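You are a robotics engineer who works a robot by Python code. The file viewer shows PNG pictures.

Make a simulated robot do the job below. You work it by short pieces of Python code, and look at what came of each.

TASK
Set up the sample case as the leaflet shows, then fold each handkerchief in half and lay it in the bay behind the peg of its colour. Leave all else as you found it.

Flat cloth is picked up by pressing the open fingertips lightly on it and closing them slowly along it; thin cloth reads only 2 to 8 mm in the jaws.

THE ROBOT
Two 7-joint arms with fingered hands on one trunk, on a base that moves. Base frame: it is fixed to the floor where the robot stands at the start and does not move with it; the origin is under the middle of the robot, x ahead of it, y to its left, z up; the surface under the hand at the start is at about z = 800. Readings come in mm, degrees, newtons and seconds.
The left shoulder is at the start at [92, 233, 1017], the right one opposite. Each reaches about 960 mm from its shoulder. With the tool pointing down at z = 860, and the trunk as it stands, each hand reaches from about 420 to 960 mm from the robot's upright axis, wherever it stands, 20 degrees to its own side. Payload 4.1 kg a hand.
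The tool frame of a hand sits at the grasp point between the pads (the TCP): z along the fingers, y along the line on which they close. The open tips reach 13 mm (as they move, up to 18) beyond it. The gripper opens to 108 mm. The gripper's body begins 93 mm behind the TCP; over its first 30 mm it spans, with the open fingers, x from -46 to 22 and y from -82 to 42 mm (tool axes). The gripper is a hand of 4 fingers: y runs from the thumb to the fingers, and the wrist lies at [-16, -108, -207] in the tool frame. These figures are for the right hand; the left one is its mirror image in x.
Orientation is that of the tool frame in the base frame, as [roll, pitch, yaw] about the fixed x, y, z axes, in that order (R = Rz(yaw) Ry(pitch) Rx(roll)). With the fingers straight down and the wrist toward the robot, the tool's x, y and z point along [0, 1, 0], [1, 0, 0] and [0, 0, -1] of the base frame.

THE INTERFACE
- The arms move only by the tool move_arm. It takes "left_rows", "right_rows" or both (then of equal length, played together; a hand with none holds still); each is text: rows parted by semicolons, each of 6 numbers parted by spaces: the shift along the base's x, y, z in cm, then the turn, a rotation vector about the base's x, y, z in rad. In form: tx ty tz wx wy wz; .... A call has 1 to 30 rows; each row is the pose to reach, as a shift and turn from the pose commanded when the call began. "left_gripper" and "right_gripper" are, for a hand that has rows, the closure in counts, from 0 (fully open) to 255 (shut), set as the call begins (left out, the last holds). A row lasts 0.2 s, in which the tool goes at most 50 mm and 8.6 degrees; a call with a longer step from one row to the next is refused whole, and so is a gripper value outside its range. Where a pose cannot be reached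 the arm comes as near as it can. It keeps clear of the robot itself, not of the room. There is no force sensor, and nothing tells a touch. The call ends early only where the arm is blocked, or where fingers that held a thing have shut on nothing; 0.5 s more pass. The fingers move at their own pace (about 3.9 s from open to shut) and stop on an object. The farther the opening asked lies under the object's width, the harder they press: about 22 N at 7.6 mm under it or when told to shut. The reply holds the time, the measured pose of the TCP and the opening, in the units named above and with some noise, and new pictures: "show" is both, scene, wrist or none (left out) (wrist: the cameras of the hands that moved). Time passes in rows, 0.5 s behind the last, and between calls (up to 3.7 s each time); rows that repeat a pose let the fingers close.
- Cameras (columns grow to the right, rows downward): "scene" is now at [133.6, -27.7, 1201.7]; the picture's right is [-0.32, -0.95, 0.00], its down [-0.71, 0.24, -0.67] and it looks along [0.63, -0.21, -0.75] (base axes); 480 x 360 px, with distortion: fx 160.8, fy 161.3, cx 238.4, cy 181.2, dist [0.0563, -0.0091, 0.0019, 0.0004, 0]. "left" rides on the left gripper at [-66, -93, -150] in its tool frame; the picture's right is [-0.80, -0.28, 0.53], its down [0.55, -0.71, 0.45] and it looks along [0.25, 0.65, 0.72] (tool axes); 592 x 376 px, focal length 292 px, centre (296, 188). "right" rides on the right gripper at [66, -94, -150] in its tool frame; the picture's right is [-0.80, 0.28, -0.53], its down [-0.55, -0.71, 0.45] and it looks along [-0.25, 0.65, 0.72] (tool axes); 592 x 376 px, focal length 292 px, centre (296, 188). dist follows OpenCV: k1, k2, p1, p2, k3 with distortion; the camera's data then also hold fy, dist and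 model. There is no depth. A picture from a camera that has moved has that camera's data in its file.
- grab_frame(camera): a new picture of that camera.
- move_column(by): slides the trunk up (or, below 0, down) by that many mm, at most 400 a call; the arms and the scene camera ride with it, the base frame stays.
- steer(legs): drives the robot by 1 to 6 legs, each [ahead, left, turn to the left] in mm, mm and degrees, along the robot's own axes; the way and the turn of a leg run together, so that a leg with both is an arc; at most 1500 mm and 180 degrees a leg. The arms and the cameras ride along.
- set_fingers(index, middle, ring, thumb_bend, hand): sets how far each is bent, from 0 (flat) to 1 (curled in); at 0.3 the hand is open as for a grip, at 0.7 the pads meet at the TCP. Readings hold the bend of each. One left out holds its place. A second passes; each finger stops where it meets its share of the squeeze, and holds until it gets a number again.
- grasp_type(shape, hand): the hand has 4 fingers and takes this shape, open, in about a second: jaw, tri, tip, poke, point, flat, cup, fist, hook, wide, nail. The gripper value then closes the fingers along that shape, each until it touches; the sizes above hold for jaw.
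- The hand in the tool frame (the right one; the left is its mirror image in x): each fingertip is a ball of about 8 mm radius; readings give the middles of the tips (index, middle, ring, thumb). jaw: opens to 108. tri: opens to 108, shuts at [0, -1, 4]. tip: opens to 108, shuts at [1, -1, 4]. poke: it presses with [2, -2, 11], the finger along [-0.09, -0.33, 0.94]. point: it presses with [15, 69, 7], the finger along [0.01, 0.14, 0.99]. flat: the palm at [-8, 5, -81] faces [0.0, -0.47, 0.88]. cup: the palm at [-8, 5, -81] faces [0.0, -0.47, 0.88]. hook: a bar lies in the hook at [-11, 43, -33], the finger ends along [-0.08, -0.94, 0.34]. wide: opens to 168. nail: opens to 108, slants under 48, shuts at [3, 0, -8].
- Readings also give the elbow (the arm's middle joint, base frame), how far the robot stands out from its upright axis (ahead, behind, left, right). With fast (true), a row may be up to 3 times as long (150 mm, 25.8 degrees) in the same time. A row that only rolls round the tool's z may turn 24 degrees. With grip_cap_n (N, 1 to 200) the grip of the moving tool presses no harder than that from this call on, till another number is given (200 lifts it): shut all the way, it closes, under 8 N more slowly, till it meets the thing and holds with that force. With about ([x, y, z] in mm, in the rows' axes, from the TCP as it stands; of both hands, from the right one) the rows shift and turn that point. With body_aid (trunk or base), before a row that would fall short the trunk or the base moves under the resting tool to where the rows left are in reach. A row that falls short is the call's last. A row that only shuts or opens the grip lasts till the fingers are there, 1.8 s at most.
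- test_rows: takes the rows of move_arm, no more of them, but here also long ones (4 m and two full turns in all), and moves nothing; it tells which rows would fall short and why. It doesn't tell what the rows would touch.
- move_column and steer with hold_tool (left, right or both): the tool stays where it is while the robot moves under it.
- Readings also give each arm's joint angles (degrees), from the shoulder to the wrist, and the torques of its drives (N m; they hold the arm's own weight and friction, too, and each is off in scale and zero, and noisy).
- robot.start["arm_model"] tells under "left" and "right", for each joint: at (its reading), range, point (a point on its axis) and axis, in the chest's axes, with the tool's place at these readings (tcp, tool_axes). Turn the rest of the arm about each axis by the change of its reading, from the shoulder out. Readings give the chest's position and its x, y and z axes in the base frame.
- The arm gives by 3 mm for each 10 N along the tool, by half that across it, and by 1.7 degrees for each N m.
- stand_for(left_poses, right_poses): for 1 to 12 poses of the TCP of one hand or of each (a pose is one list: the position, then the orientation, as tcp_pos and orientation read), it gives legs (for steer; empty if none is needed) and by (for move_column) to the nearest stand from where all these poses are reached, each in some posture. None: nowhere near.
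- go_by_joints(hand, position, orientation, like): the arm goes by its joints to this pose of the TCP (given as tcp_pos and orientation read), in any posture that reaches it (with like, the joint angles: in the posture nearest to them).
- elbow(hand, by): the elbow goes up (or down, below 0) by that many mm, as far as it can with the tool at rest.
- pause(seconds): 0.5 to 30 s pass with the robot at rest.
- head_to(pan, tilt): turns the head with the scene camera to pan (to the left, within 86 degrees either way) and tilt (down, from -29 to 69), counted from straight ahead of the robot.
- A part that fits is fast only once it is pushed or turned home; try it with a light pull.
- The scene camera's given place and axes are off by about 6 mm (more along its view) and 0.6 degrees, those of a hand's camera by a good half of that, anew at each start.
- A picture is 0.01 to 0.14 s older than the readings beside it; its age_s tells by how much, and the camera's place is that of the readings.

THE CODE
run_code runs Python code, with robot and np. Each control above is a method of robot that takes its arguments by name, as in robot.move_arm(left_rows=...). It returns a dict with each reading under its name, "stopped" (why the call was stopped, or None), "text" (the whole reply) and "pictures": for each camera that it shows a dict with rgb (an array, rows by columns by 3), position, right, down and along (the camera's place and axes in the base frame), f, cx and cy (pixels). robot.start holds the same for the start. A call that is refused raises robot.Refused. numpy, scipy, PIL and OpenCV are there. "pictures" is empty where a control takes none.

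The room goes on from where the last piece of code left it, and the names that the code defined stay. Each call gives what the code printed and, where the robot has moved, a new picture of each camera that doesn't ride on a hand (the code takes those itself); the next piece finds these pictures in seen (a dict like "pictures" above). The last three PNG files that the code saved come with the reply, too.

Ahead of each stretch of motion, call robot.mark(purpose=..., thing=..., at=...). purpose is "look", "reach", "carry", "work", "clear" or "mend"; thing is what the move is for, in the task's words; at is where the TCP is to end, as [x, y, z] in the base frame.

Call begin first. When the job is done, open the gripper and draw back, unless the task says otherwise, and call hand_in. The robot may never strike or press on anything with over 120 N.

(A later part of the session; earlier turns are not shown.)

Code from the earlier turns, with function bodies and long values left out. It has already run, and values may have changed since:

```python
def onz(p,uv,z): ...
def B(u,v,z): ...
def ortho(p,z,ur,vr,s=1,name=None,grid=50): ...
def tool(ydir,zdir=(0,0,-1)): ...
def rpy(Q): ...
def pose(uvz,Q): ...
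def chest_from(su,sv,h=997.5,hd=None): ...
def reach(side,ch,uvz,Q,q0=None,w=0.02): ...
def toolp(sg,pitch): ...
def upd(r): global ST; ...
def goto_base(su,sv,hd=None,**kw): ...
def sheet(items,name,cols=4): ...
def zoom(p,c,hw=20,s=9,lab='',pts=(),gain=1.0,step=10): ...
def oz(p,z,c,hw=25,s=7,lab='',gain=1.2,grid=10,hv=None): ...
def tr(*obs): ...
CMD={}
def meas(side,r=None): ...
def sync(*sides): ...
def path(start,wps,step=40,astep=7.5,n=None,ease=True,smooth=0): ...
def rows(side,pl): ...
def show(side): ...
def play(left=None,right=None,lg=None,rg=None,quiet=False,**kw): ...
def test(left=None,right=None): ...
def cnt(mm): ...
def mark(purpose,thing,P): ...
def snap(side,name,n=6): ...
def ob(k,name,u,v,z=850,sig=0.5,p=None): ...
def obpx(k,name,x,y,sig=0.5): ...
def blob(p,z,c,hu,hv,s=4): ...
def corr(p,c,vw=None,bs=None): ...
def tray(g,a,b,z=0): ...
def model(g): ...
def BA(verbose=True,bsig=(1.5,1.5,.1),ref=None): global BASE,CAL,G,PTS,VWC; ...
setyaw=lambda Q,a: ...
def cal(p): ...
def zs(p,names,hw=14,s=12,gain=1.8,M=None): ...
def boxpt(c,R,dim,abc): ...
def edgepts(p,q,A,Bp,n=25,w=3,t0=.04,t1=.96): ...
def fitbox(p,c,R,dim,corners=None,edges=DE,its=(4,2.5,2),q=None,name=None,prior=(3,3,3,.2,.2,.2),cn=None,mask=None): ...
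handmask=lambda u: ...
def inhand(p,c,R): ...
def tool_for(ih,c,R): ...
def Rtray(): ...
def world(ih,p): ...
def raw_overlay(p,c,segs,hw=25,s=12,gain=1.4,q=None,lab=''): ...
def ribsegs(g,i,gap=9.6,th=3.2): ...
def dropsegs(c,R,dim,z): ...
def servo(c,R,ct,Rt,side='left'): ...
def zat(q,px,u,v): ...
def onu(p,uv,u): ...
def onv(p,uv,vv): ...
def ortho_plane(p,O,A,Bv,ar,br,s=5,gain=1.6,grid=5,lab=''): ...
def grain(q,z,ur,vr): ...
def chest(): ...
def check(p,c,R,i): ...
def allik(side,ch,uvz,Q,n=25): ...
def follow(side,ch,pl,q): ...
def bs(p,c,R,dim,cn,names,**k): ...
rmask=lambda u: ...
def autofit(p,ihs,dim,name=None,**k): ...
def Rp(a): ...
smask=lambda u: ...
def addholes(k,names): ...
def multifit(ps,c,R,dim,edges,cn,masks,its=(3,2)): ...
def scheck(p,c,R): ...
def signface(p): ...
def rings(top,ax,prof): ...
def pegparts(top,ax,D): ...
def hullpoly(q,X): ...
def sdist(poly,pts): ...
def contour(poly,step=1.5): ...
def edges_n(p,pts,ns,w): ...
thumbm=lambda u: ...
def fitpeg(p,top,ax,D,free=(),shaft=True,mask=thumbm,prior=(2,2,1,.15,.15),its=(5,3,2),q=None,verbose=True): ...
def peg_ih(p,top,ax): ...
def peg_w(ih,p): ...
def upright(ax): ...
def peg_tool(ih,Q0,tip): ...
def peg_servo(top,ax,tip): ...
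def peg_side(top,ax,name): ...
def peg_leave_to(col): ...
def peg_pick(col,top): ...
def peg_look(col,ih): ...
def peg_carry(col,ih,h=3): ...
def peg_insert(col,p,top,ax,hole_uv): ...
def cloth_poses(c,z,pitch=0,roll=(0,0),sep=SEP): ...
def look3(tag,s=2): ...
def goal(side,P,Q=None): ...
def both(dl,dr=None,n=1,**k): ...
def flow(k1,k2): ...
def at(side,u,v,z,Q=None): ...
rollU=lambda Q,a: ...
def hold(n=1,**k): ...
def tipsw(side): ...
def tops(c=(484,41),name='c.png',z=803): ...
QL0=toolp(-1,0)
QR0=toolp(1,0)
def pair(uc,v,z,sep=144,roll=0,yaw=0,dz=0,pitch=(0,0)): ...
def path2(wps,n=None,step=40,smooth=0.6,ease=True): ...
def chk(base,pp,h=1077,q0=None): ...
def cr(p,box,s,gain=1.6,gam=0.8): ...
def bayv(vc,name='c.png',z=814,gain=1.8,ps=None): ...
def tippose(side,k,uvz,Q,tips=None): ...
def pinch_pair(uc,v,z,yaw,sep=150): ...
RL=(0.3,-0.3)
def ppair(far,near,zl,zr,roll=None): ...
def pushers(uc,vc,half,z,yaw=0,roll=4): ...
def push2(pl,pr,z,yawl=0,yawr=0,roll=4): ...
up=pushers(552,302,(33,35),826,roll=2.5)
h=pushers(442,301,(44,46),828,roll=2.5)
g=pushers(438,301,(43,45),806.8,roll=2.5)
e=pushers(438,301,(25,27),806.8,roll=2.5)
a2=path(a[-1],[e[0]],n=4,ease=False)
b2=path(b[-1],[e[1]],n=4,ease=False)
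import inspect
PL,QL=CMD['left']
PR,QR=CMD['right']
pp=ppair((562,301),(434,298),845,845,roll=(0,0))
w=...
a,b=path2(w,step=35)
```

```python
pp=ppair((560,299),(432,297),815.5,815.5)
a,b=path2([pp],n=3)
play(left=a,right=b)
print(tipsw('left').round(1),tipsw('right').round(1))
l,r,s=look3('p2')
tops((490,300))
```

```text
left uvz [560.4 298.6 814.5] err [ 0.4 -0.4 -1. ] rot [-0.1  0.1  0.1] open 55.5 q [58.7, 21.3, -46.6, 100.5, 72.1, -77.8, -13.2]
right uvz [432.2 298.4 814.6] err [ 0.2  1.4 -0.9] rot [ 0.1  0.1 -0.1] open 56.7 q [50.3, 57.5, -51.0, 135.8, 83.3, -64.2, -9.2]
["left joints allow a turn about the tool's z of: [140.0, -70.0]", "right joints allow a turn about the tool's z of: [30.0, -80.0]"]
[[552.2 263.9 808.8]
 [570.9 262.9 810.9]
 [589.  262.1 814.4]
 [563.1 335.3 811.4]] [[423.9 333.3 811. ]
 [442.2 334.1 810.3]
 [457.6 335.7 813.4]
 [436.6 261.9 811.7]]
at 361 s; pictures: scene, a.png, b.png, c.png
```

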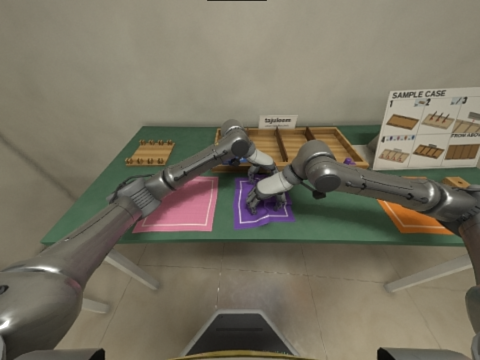

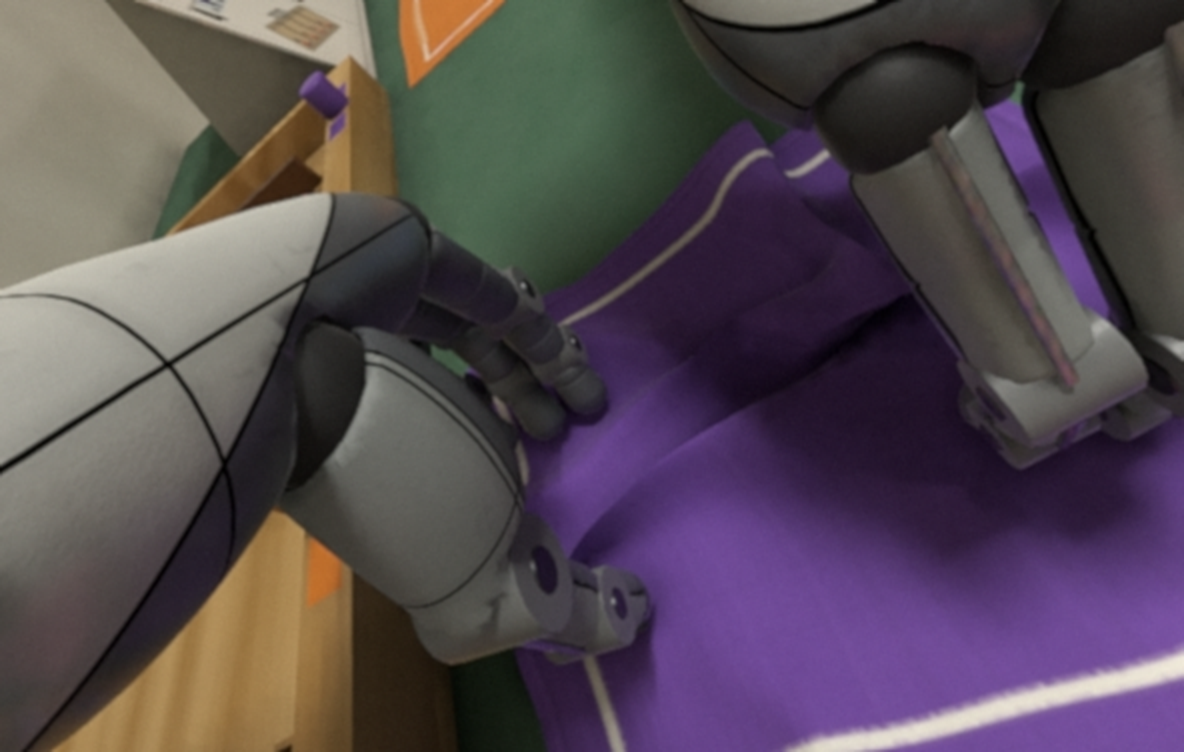

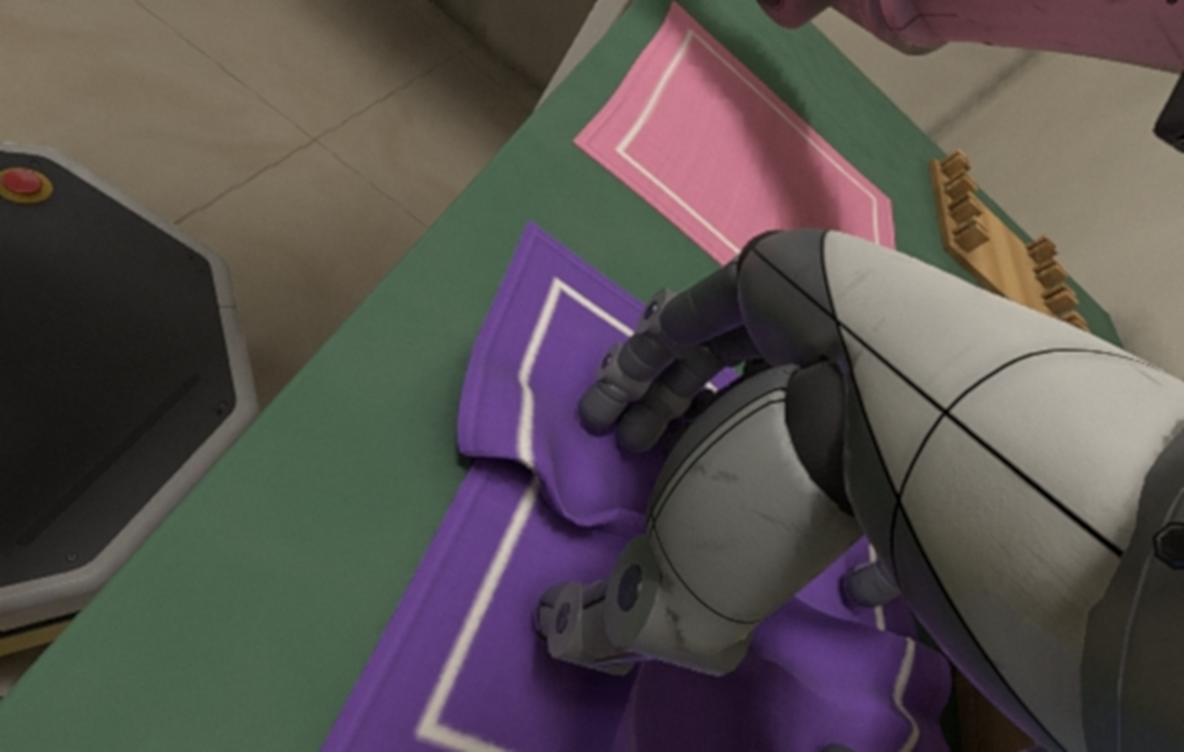

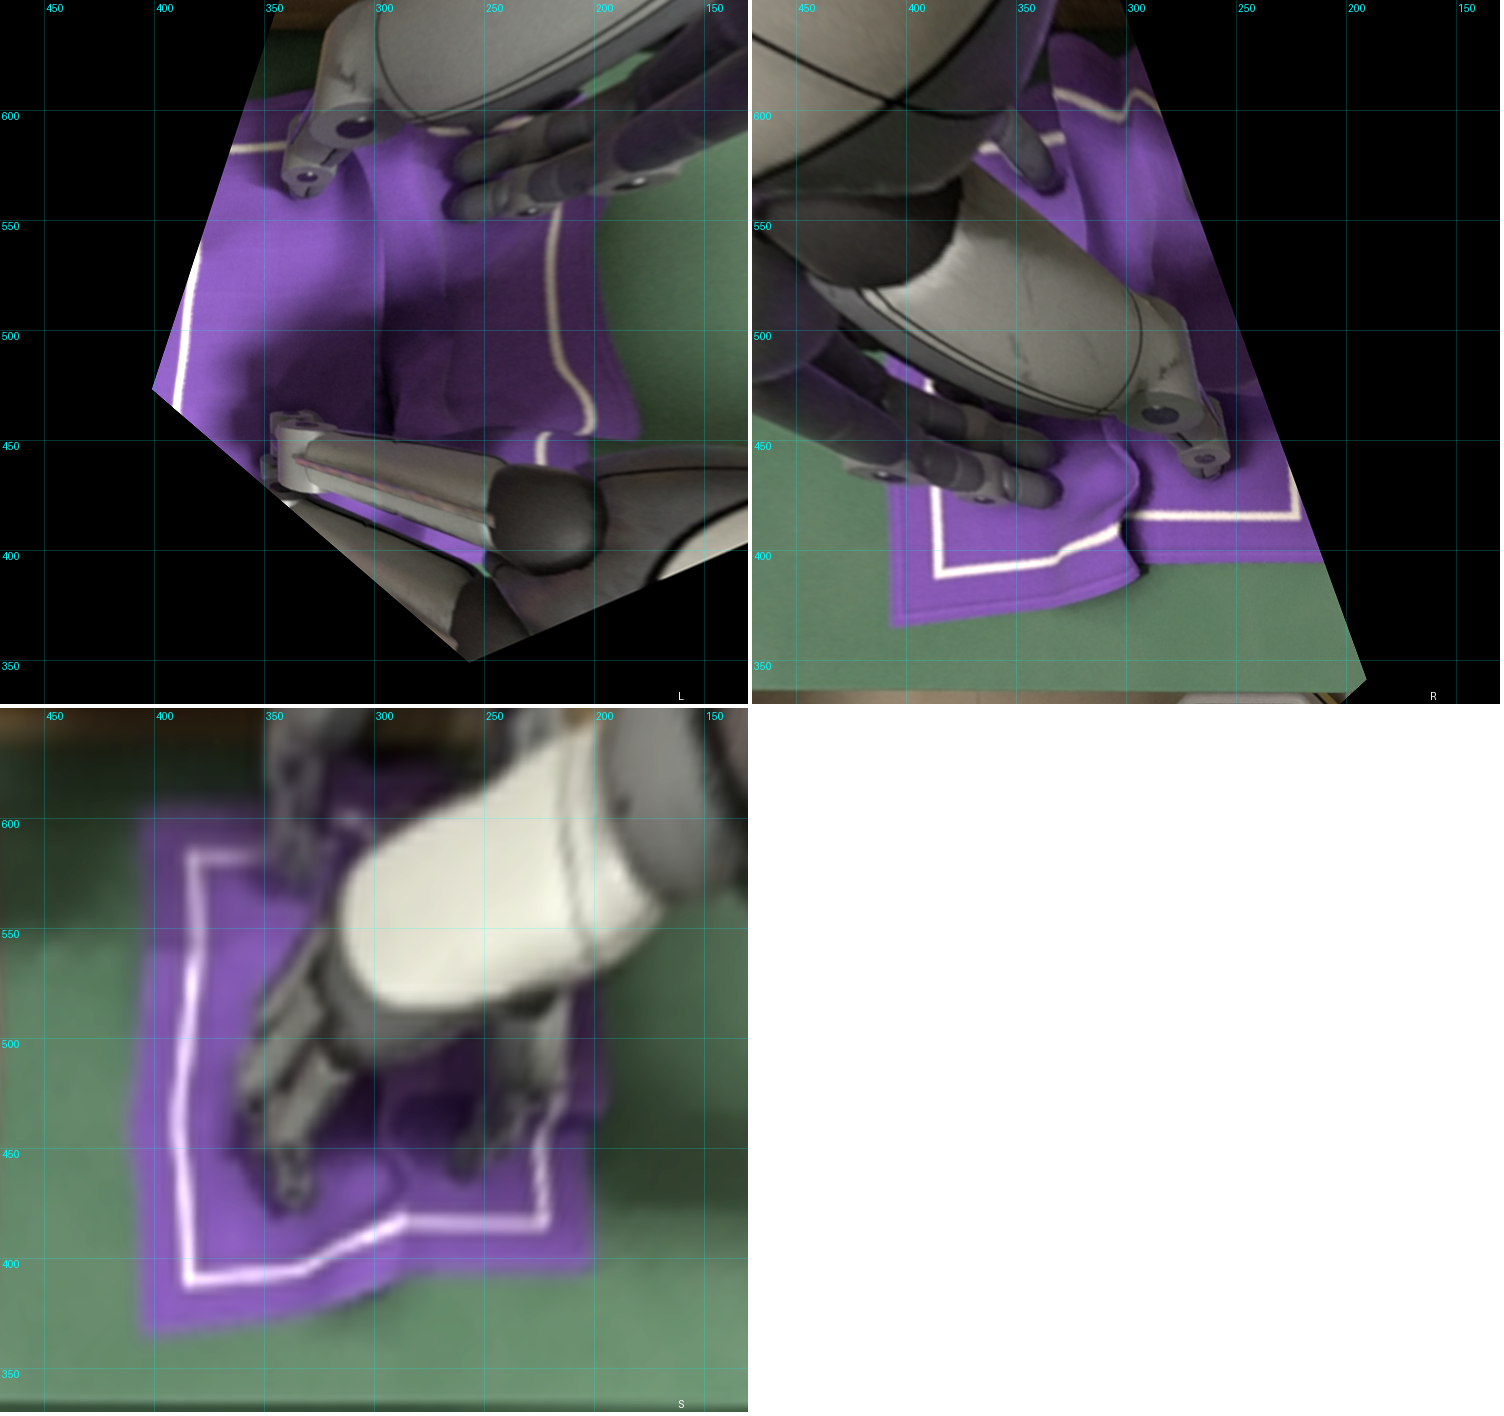

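```python
mark('work','purple handkerchief',CMD['left'][0])
r_=hold(2,lg=255,rg=255)
print(r_['stopped'])
print(tipsw('left').round(1),tipsw('right').round(1))
l,r,s=look3('p3')
tops((490,300))
```

```text
left uvz [559.7 298.5 817.2] err [-0.3 -0.5  1.7] rot [-0.2  0.1  0.1] open 0.0 q [58.8, 21.4, -46.5, 100.5, 72.2, -77.8, -13.2]
right uvz [431.9 298.4 814.9] err [-0.1  1.4 -0.6] rot [ 0.  -0.1 -0.1] open 0.0 q [50.3, 57.4, -51.1, 135.7, 83.2, -64.2, -9.3]
["left joints allow a turn about the tool's z of: [140.0, -70.0]", "right joints allow a turn about the tool's z of: [30.0, -80.0]"]
None
[[550.  295.7 812.9]
 [570.6 296.2 812.8]
 [586.6 299.  817.3]
 [558.6 308.1 813. ]] [[423.7 300.7 810.4]
 [438.7 302.8 808.3]
 [460.3 299.1 813.7]
 [432.  287.  810.7]]
at 365 s; pictures: scene, a.png, b.png, c.png
```

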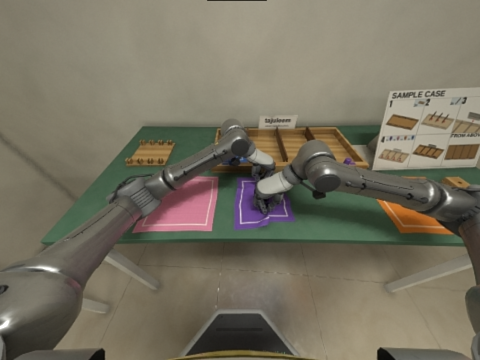

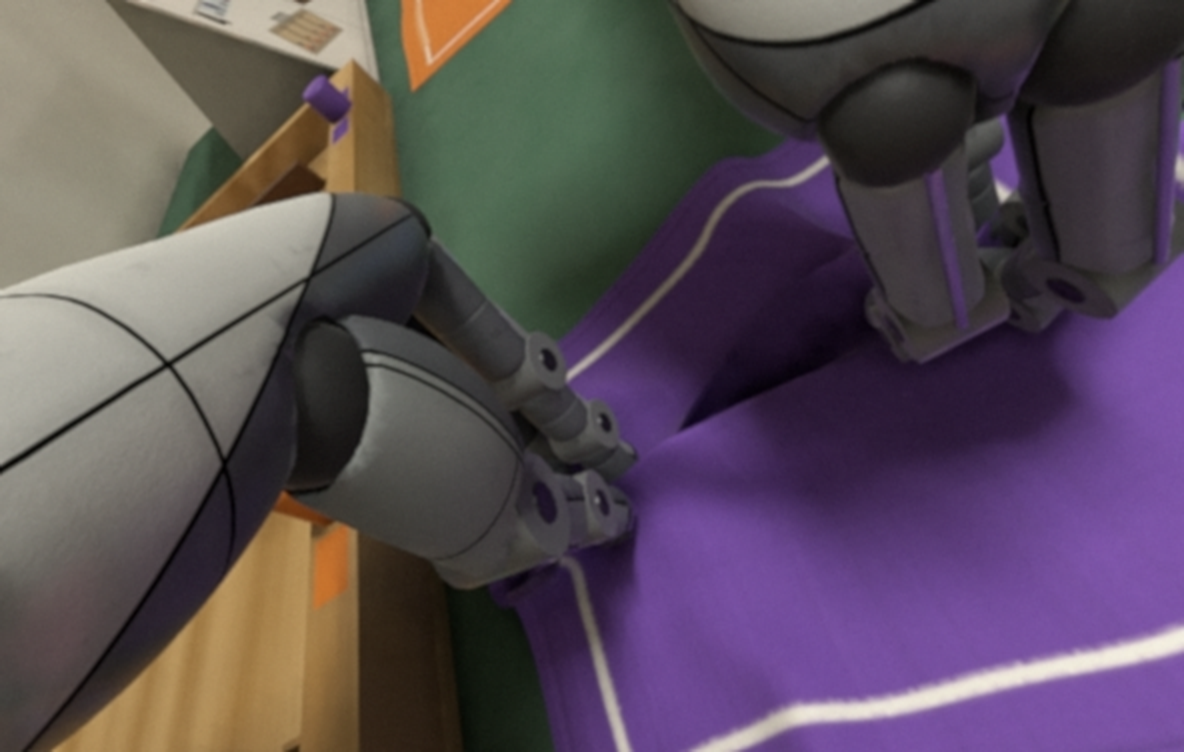

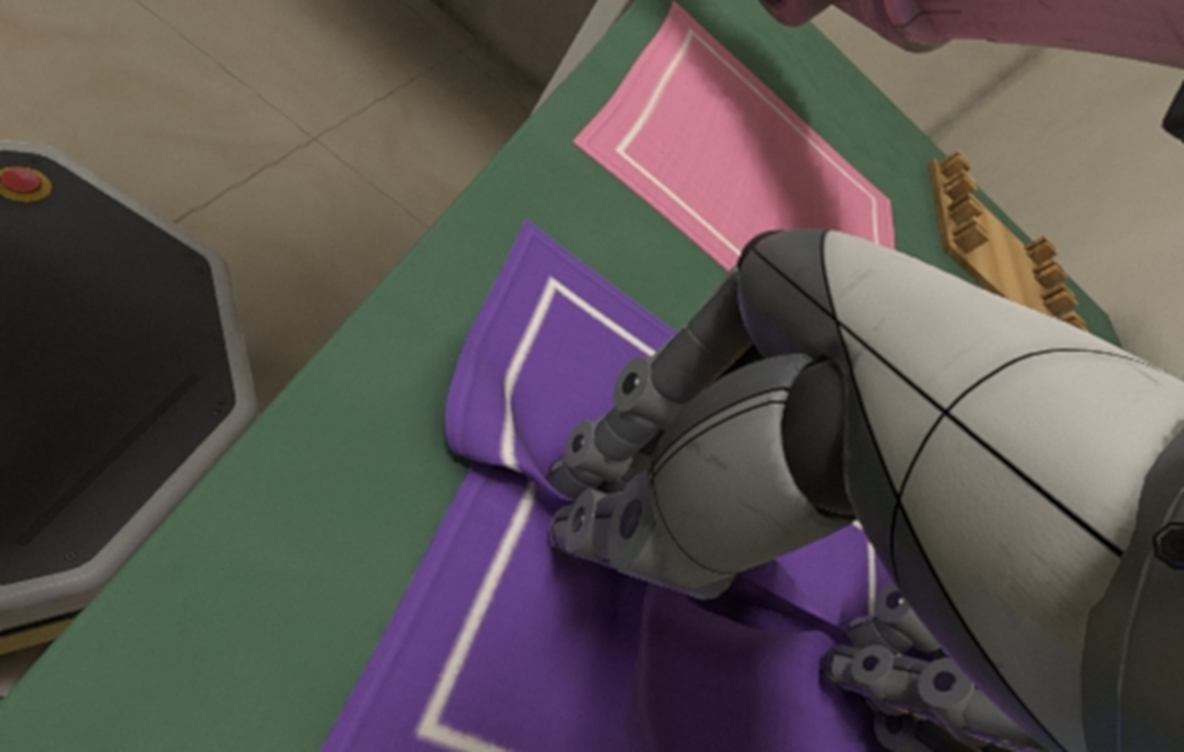

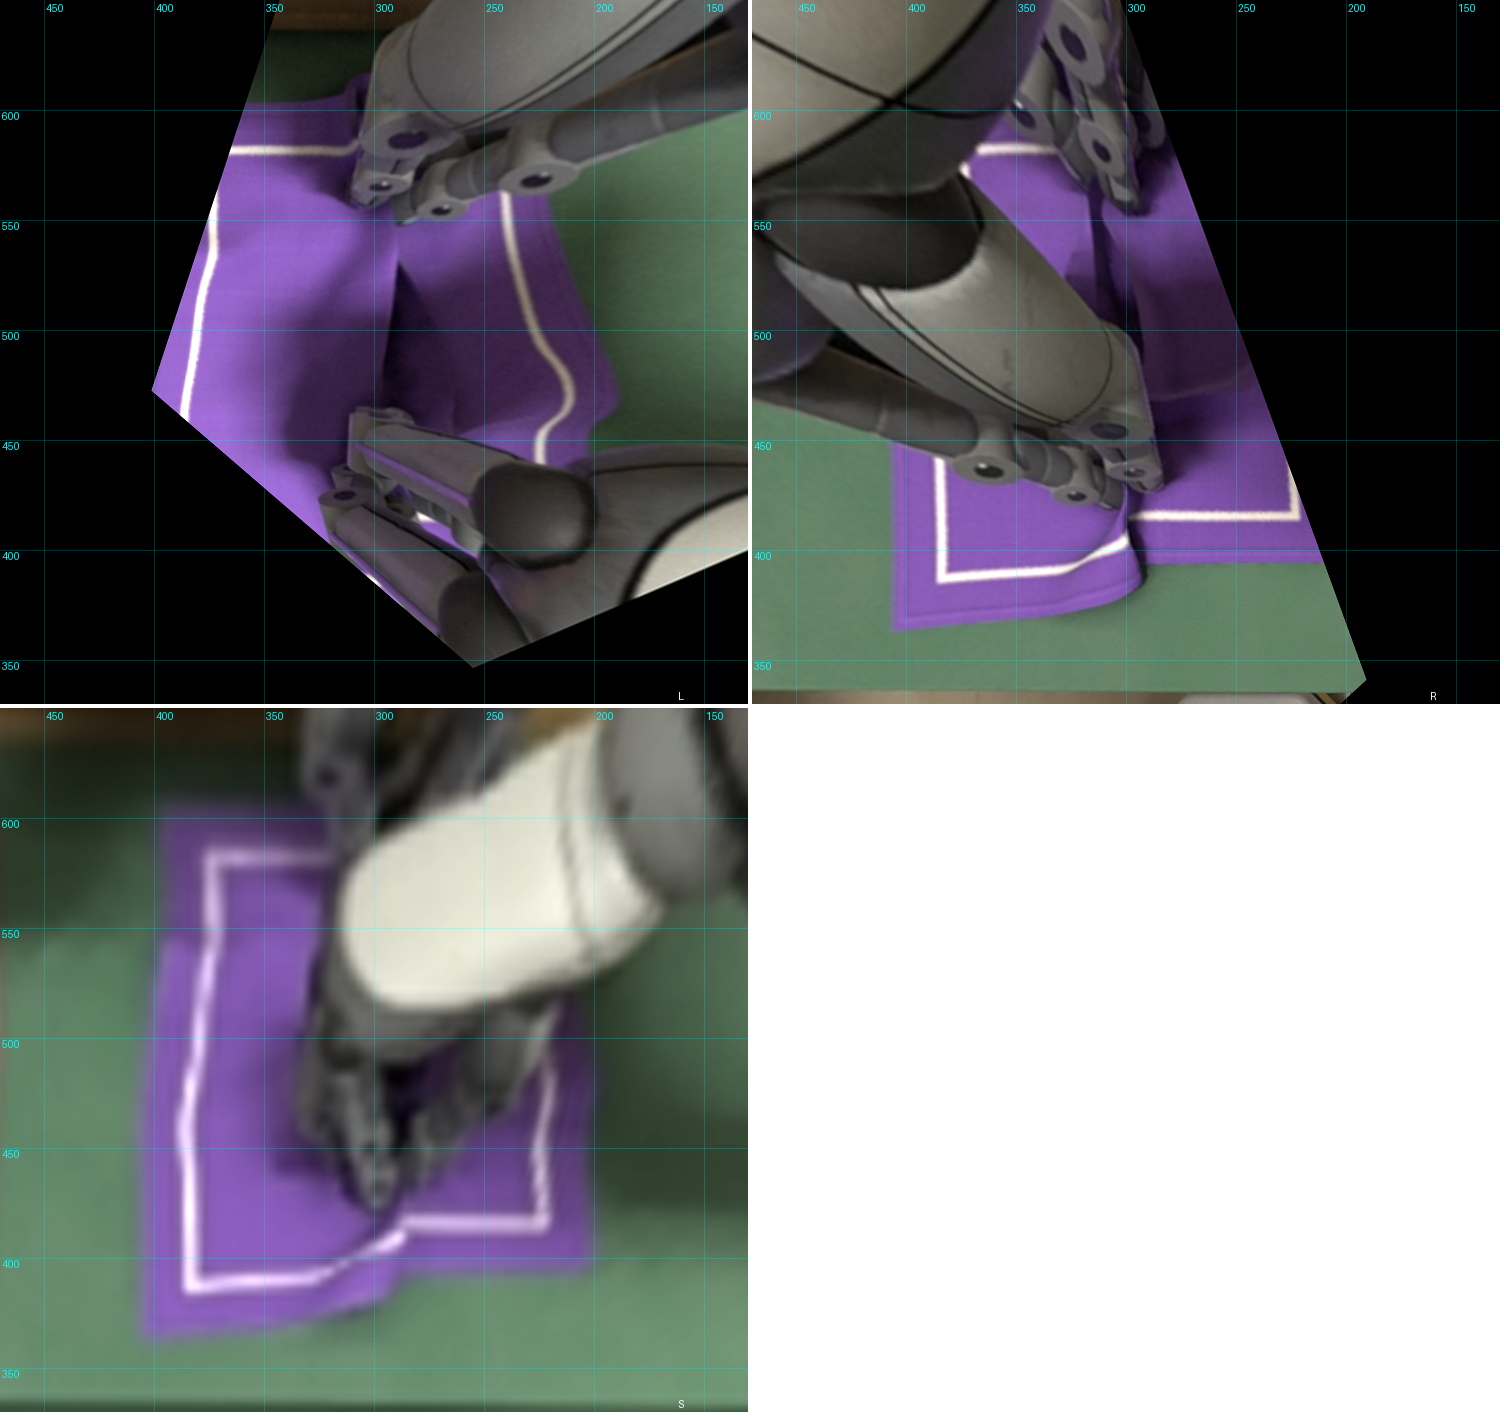

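```python
pp=ppair((562,299),(430,297),875,875)
mark('carry','purple handkerchief',pp[0][0])
a,b=path2([pp],n=5)
r_=play(left=a,right=b)
print(r_['stopped'])
l,r,s=look3('p4')
tops((490,300))
```

```text
left uvz [562.2 298.9 874.5] err [ 0.2 -0.1 -0.5] rot [-0.1  0.1  0.1] open 0.0 q [63.7, 22.2, -43.3, 101.5, 76.2, -81.5, -10.2]
right uvz [430.6 298.6 873.8] err [ 0.6  1.6 -1.2] rot [-0.  -0.  -0.1] open 0.0 q [56.1, 59.5, -46.5, 137.3, 91.2, -66.8, -6.2]
["left joints allow a turn about the tool's z of: [150.0, -70.0]", "right joints allow a turn about the tool's z of: [20.0, -80.0]"]
None
at 366 s; pictures: scene, a.png, b.png, c.png
```

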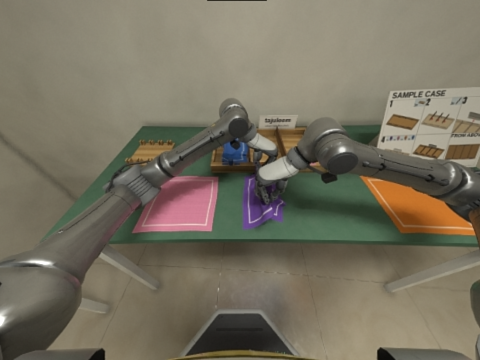

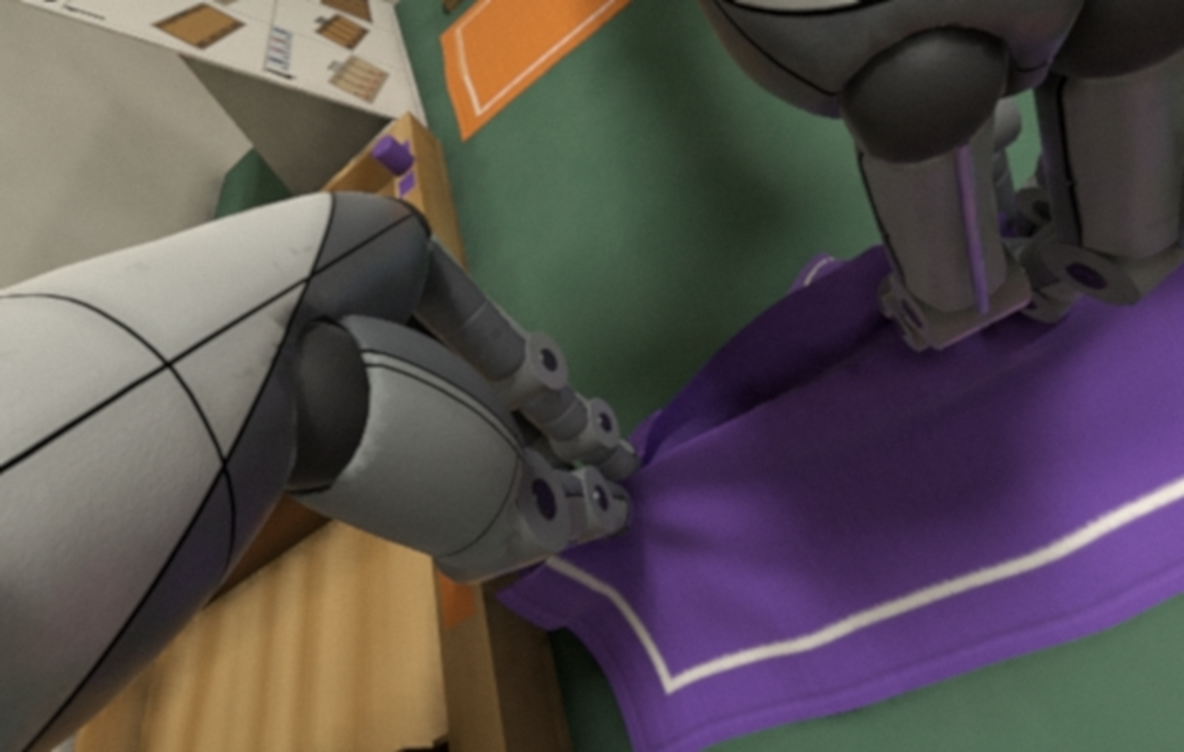

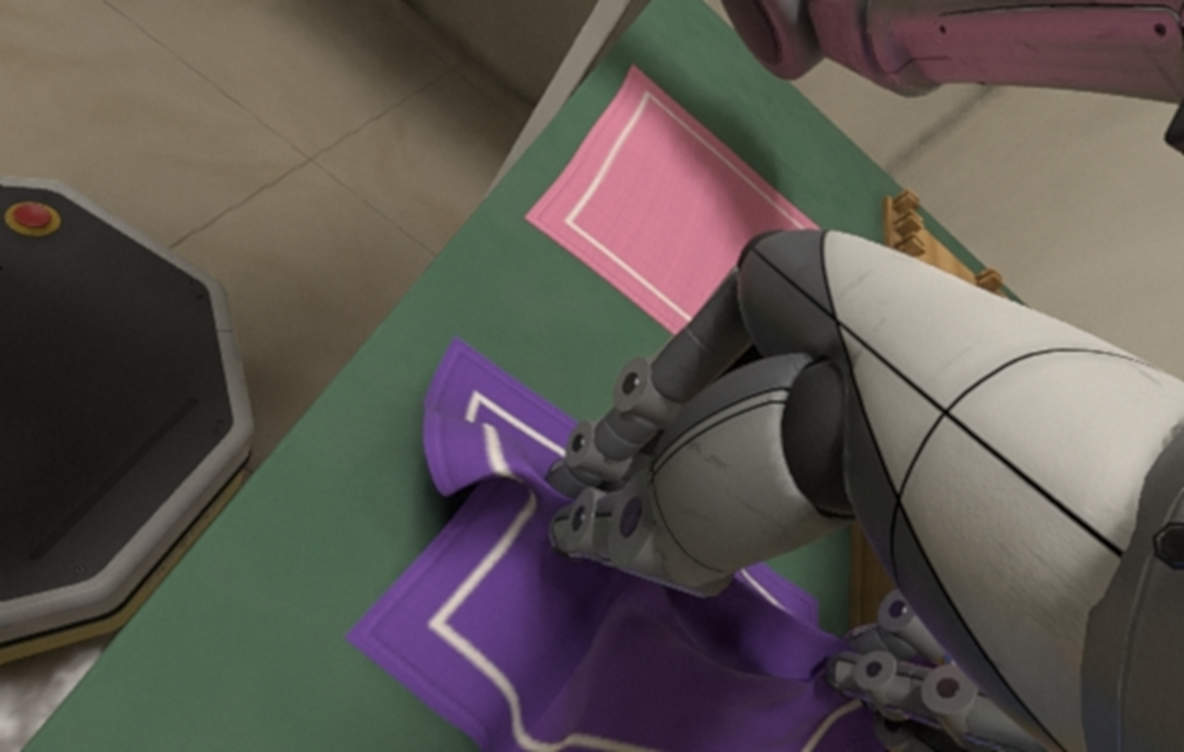

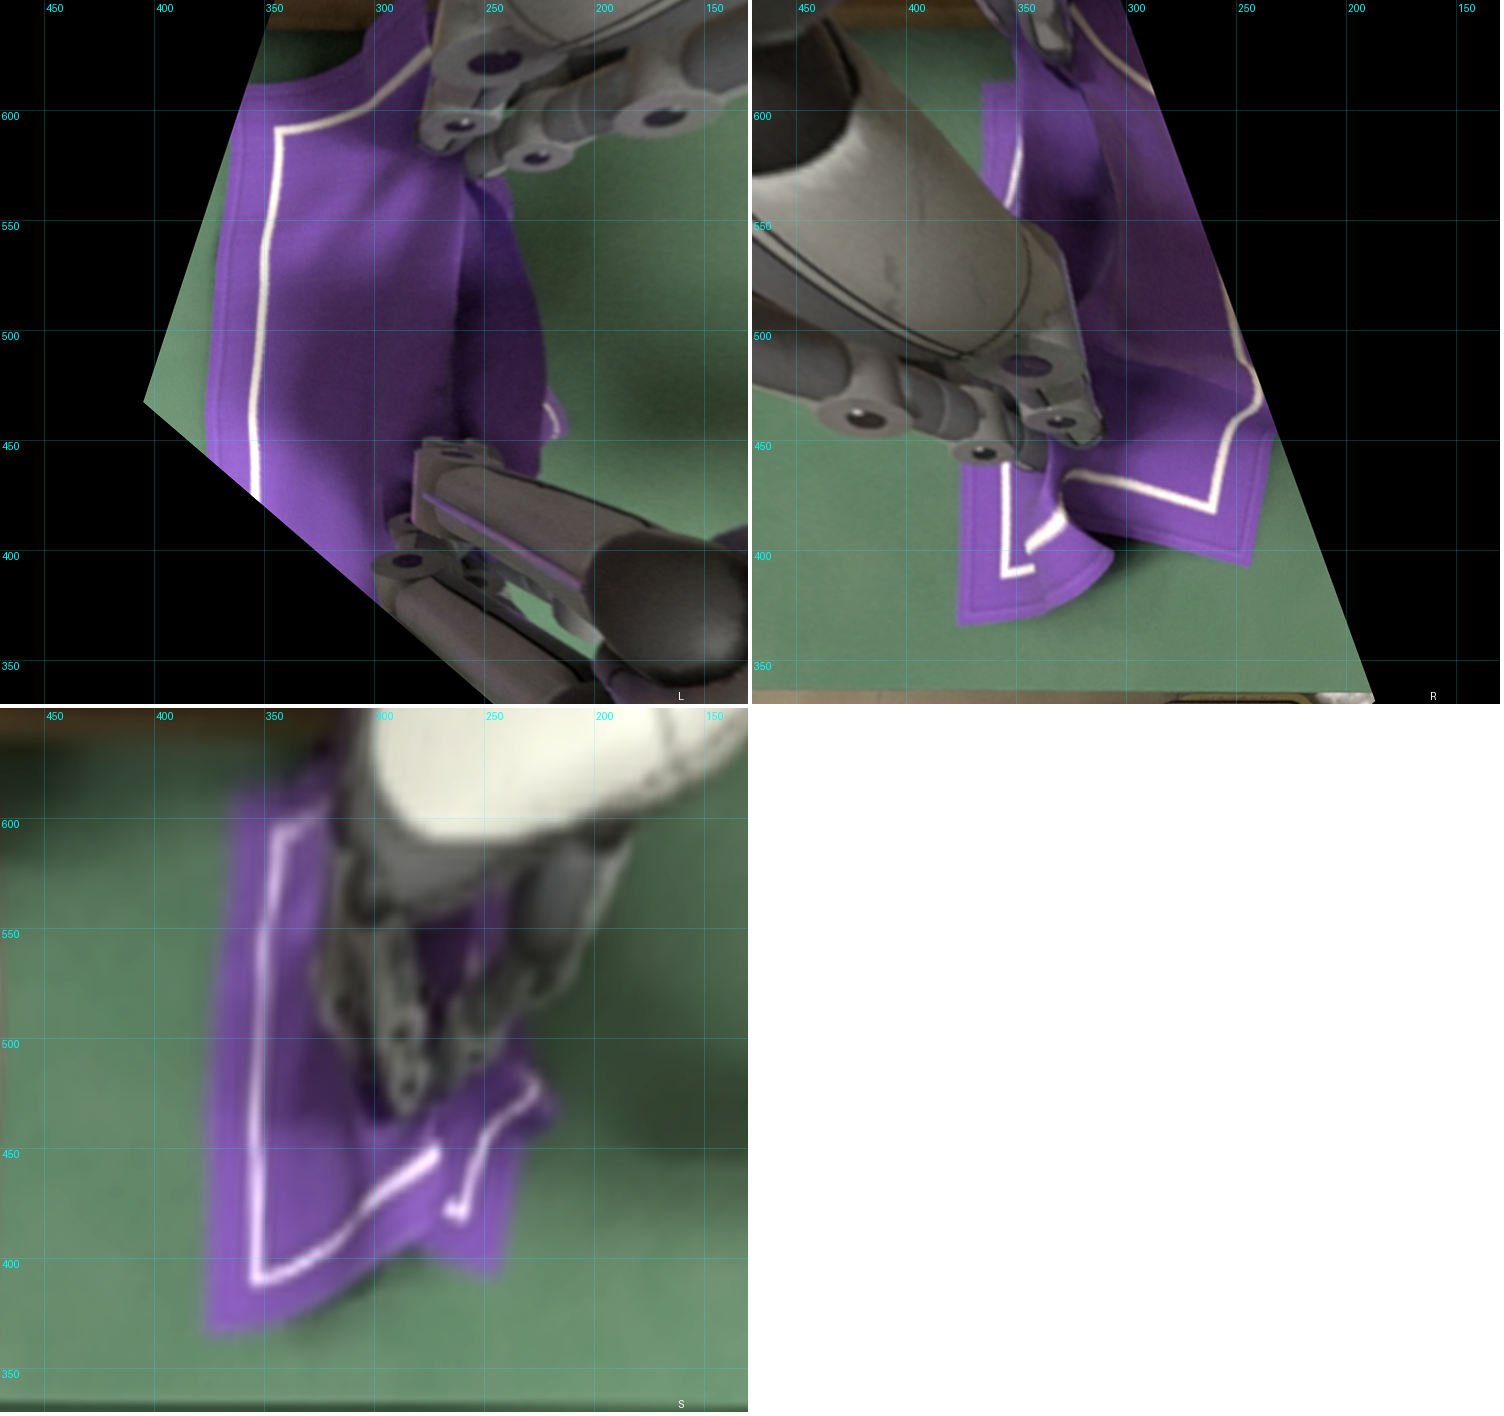

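```python
pp=pair(512,300,1010,sep=142)
print(chk((-30,392.7),pp))
mark('carry','purple handkerchief',pp[0][0])
a,b=path2([ppair((566,299),(430,297),940,940),pp],step=35)
r_=play(left=a,right=b)
print(r_['stopped'])
l,r,s=look3('p5')
cr(s,(200,110,340,250),6).save('c.png')
```

```text
[(array([ 76.7,  22.3, -36.2,  93. ,  86.6, -88.8, -10.6]), np.float64(0.002731537647438507)), (array([ 69.5,  61.1, -37.2, 131.4, 109. , -73.9,  -3.4]), np.float64(0.002966122666679015))]
left uvz [ 582.7  300.  1009.9] err [-0.3  0.  -0.1] rot [-0.2  0.  -0.1] open 0.0 q [76.7, 22.3, -35.1, 93.9, 86.3, -89.7, -10.0]
right uvz [ 441.7  301.7 1009.9] err [ 0.7  1.7 -0.1] rot [-0.1 -0.3  0.2] open 0.0 q [71.3, 61.5, -38.1, 131.6, 109.4, -73.3, -3.1]
["left joints allow a turn about the tool's z of: [80.0, -70.0]", "right joints allow a turn about the tool's z of: [40.0, -90.0]"]
None
at 370 s; pictures: scene, a.png, b.png, c.png
```

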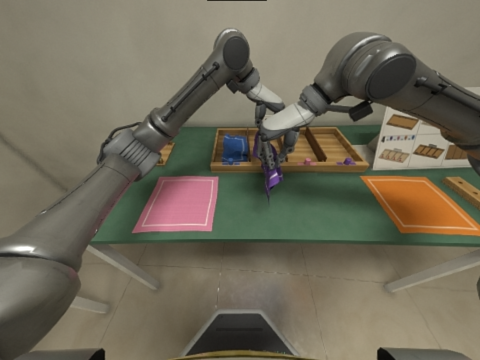

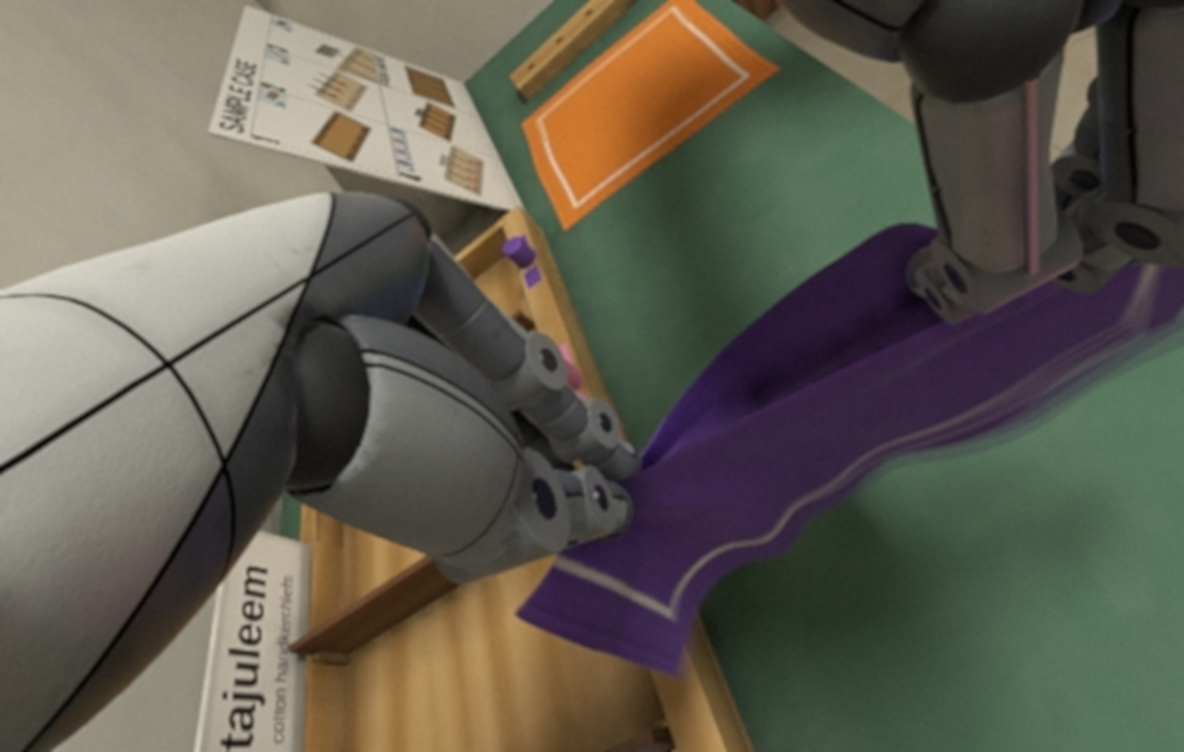

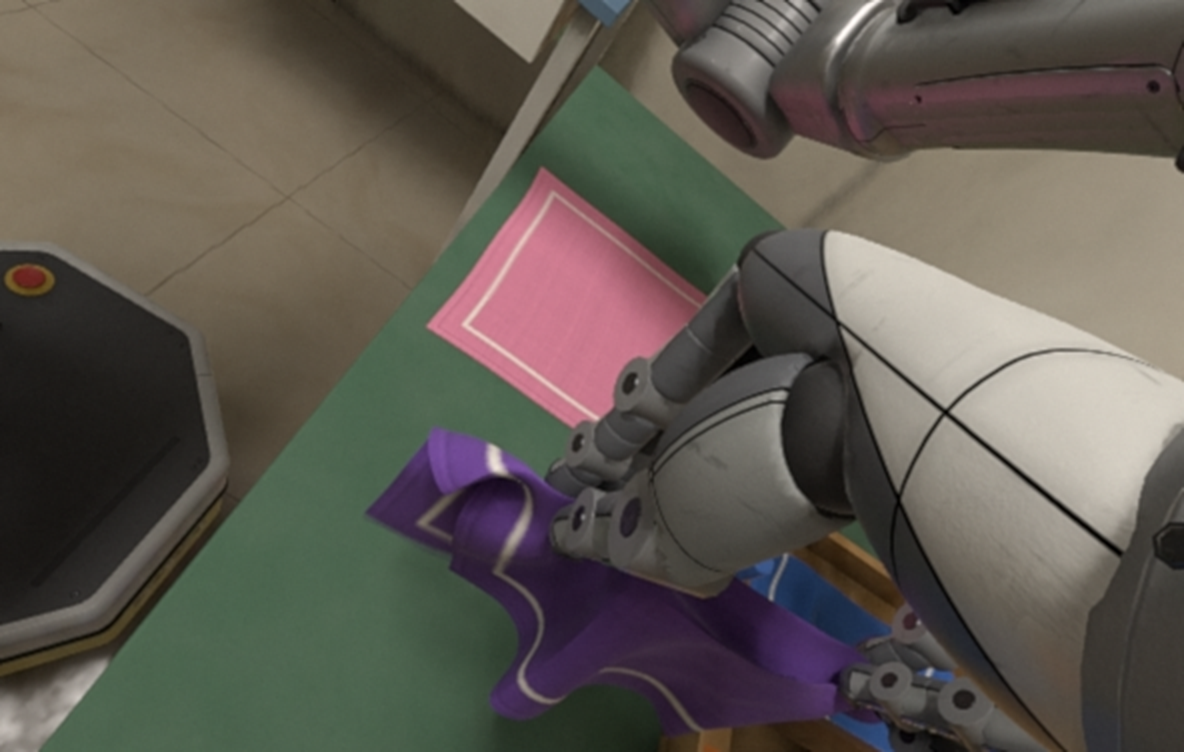

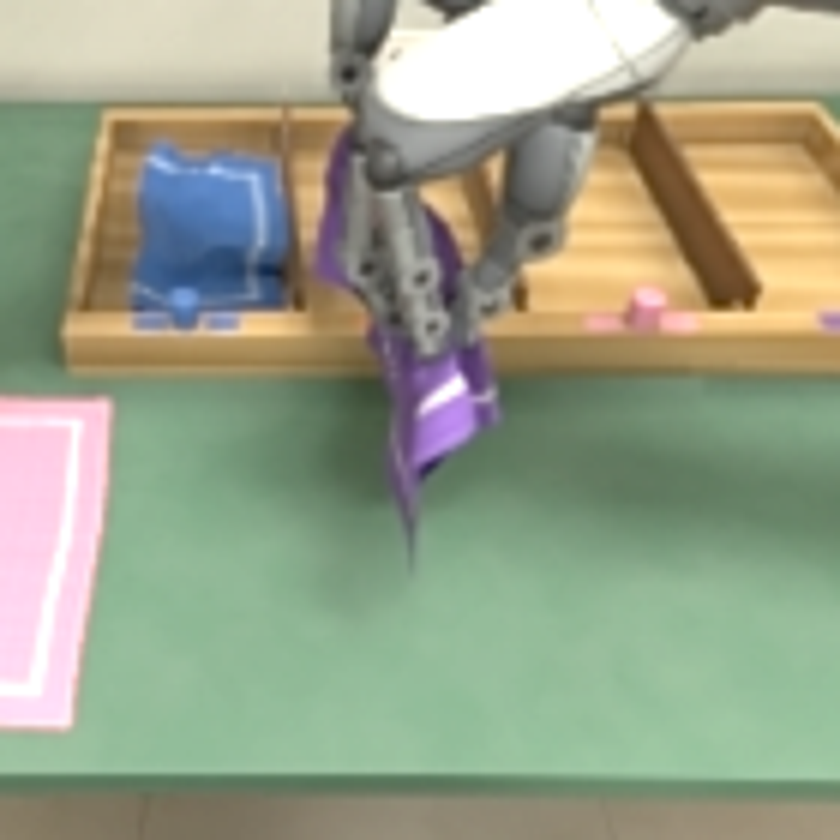

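```python
l,r,s=look3('p6')
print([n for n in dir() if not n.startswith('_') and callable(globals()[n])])
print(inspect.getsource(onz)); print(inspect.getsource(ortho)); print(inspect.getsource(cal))
cr(r,(160,190,480,376),4).save('b.png'); cr(l,(240,80,592,376),3).save('a.png');cr(s,(220,120,320,220),8).save('c.png')
```

```text
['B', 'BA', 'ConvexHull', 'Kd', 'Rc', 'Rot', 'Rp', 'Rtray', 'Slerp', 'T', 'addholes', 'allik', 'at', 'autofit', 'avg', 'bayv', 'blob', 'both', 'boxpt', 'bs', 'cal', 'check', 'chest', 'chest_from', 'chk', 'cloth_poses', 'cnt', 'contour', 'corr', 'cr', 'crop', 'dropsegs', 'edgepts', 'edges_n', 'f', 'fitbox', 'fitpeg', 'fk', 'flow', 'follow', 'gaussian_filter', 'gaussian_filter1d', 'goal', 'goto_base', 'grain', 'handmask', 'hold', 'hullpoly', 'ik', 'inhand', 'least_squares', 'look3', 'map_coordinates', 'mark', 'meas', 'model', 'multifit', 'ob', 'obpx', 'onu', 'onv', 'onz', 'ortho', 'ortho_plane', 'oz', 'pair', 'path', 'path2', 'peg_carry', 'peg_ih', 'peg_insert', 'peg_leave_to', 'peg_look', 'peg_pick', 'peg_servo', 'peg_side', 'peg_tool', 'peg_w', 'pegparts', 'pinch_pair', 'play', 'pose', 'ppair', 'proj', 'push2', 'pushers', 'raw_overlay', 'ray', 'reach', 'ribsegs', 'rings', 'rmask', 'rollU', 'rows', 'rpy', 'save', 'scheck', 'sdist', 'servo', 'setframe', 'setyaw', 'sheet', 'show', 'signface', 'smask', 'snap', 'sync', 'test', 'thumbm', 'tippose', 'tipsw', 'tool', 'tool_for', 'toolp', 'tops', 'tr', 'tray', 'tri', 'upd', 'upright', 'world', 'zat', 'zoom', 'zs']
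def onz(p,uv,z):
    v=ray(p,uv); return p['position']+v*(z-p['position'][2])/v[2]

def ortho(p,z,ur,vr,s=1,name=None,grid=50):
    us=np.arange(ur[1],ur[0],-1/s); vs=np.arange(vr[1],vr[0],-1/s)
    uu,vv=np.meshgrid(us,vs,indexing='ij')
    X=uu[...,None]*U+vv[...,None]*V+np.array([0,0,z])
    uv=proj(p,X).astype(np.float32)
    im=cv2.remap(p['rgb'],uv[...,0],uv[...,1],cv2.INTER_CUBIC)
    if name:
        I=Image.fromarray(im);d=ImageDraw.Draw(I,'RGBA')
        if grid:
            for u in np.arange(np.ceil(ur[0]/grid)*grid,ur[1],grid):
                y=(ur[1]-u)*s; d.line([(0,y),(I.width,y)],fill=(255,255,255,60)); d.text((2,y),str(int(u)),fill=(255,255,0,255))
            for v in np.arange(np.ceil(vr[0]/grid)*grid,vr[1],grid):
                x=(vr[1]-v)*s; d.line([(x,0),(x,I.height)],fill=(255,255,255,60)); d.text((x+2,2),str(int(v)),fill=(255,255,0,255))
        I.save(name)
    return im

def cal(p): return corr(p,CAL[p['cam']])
at 370 s; pictures: b.png, a.png, c.png
```

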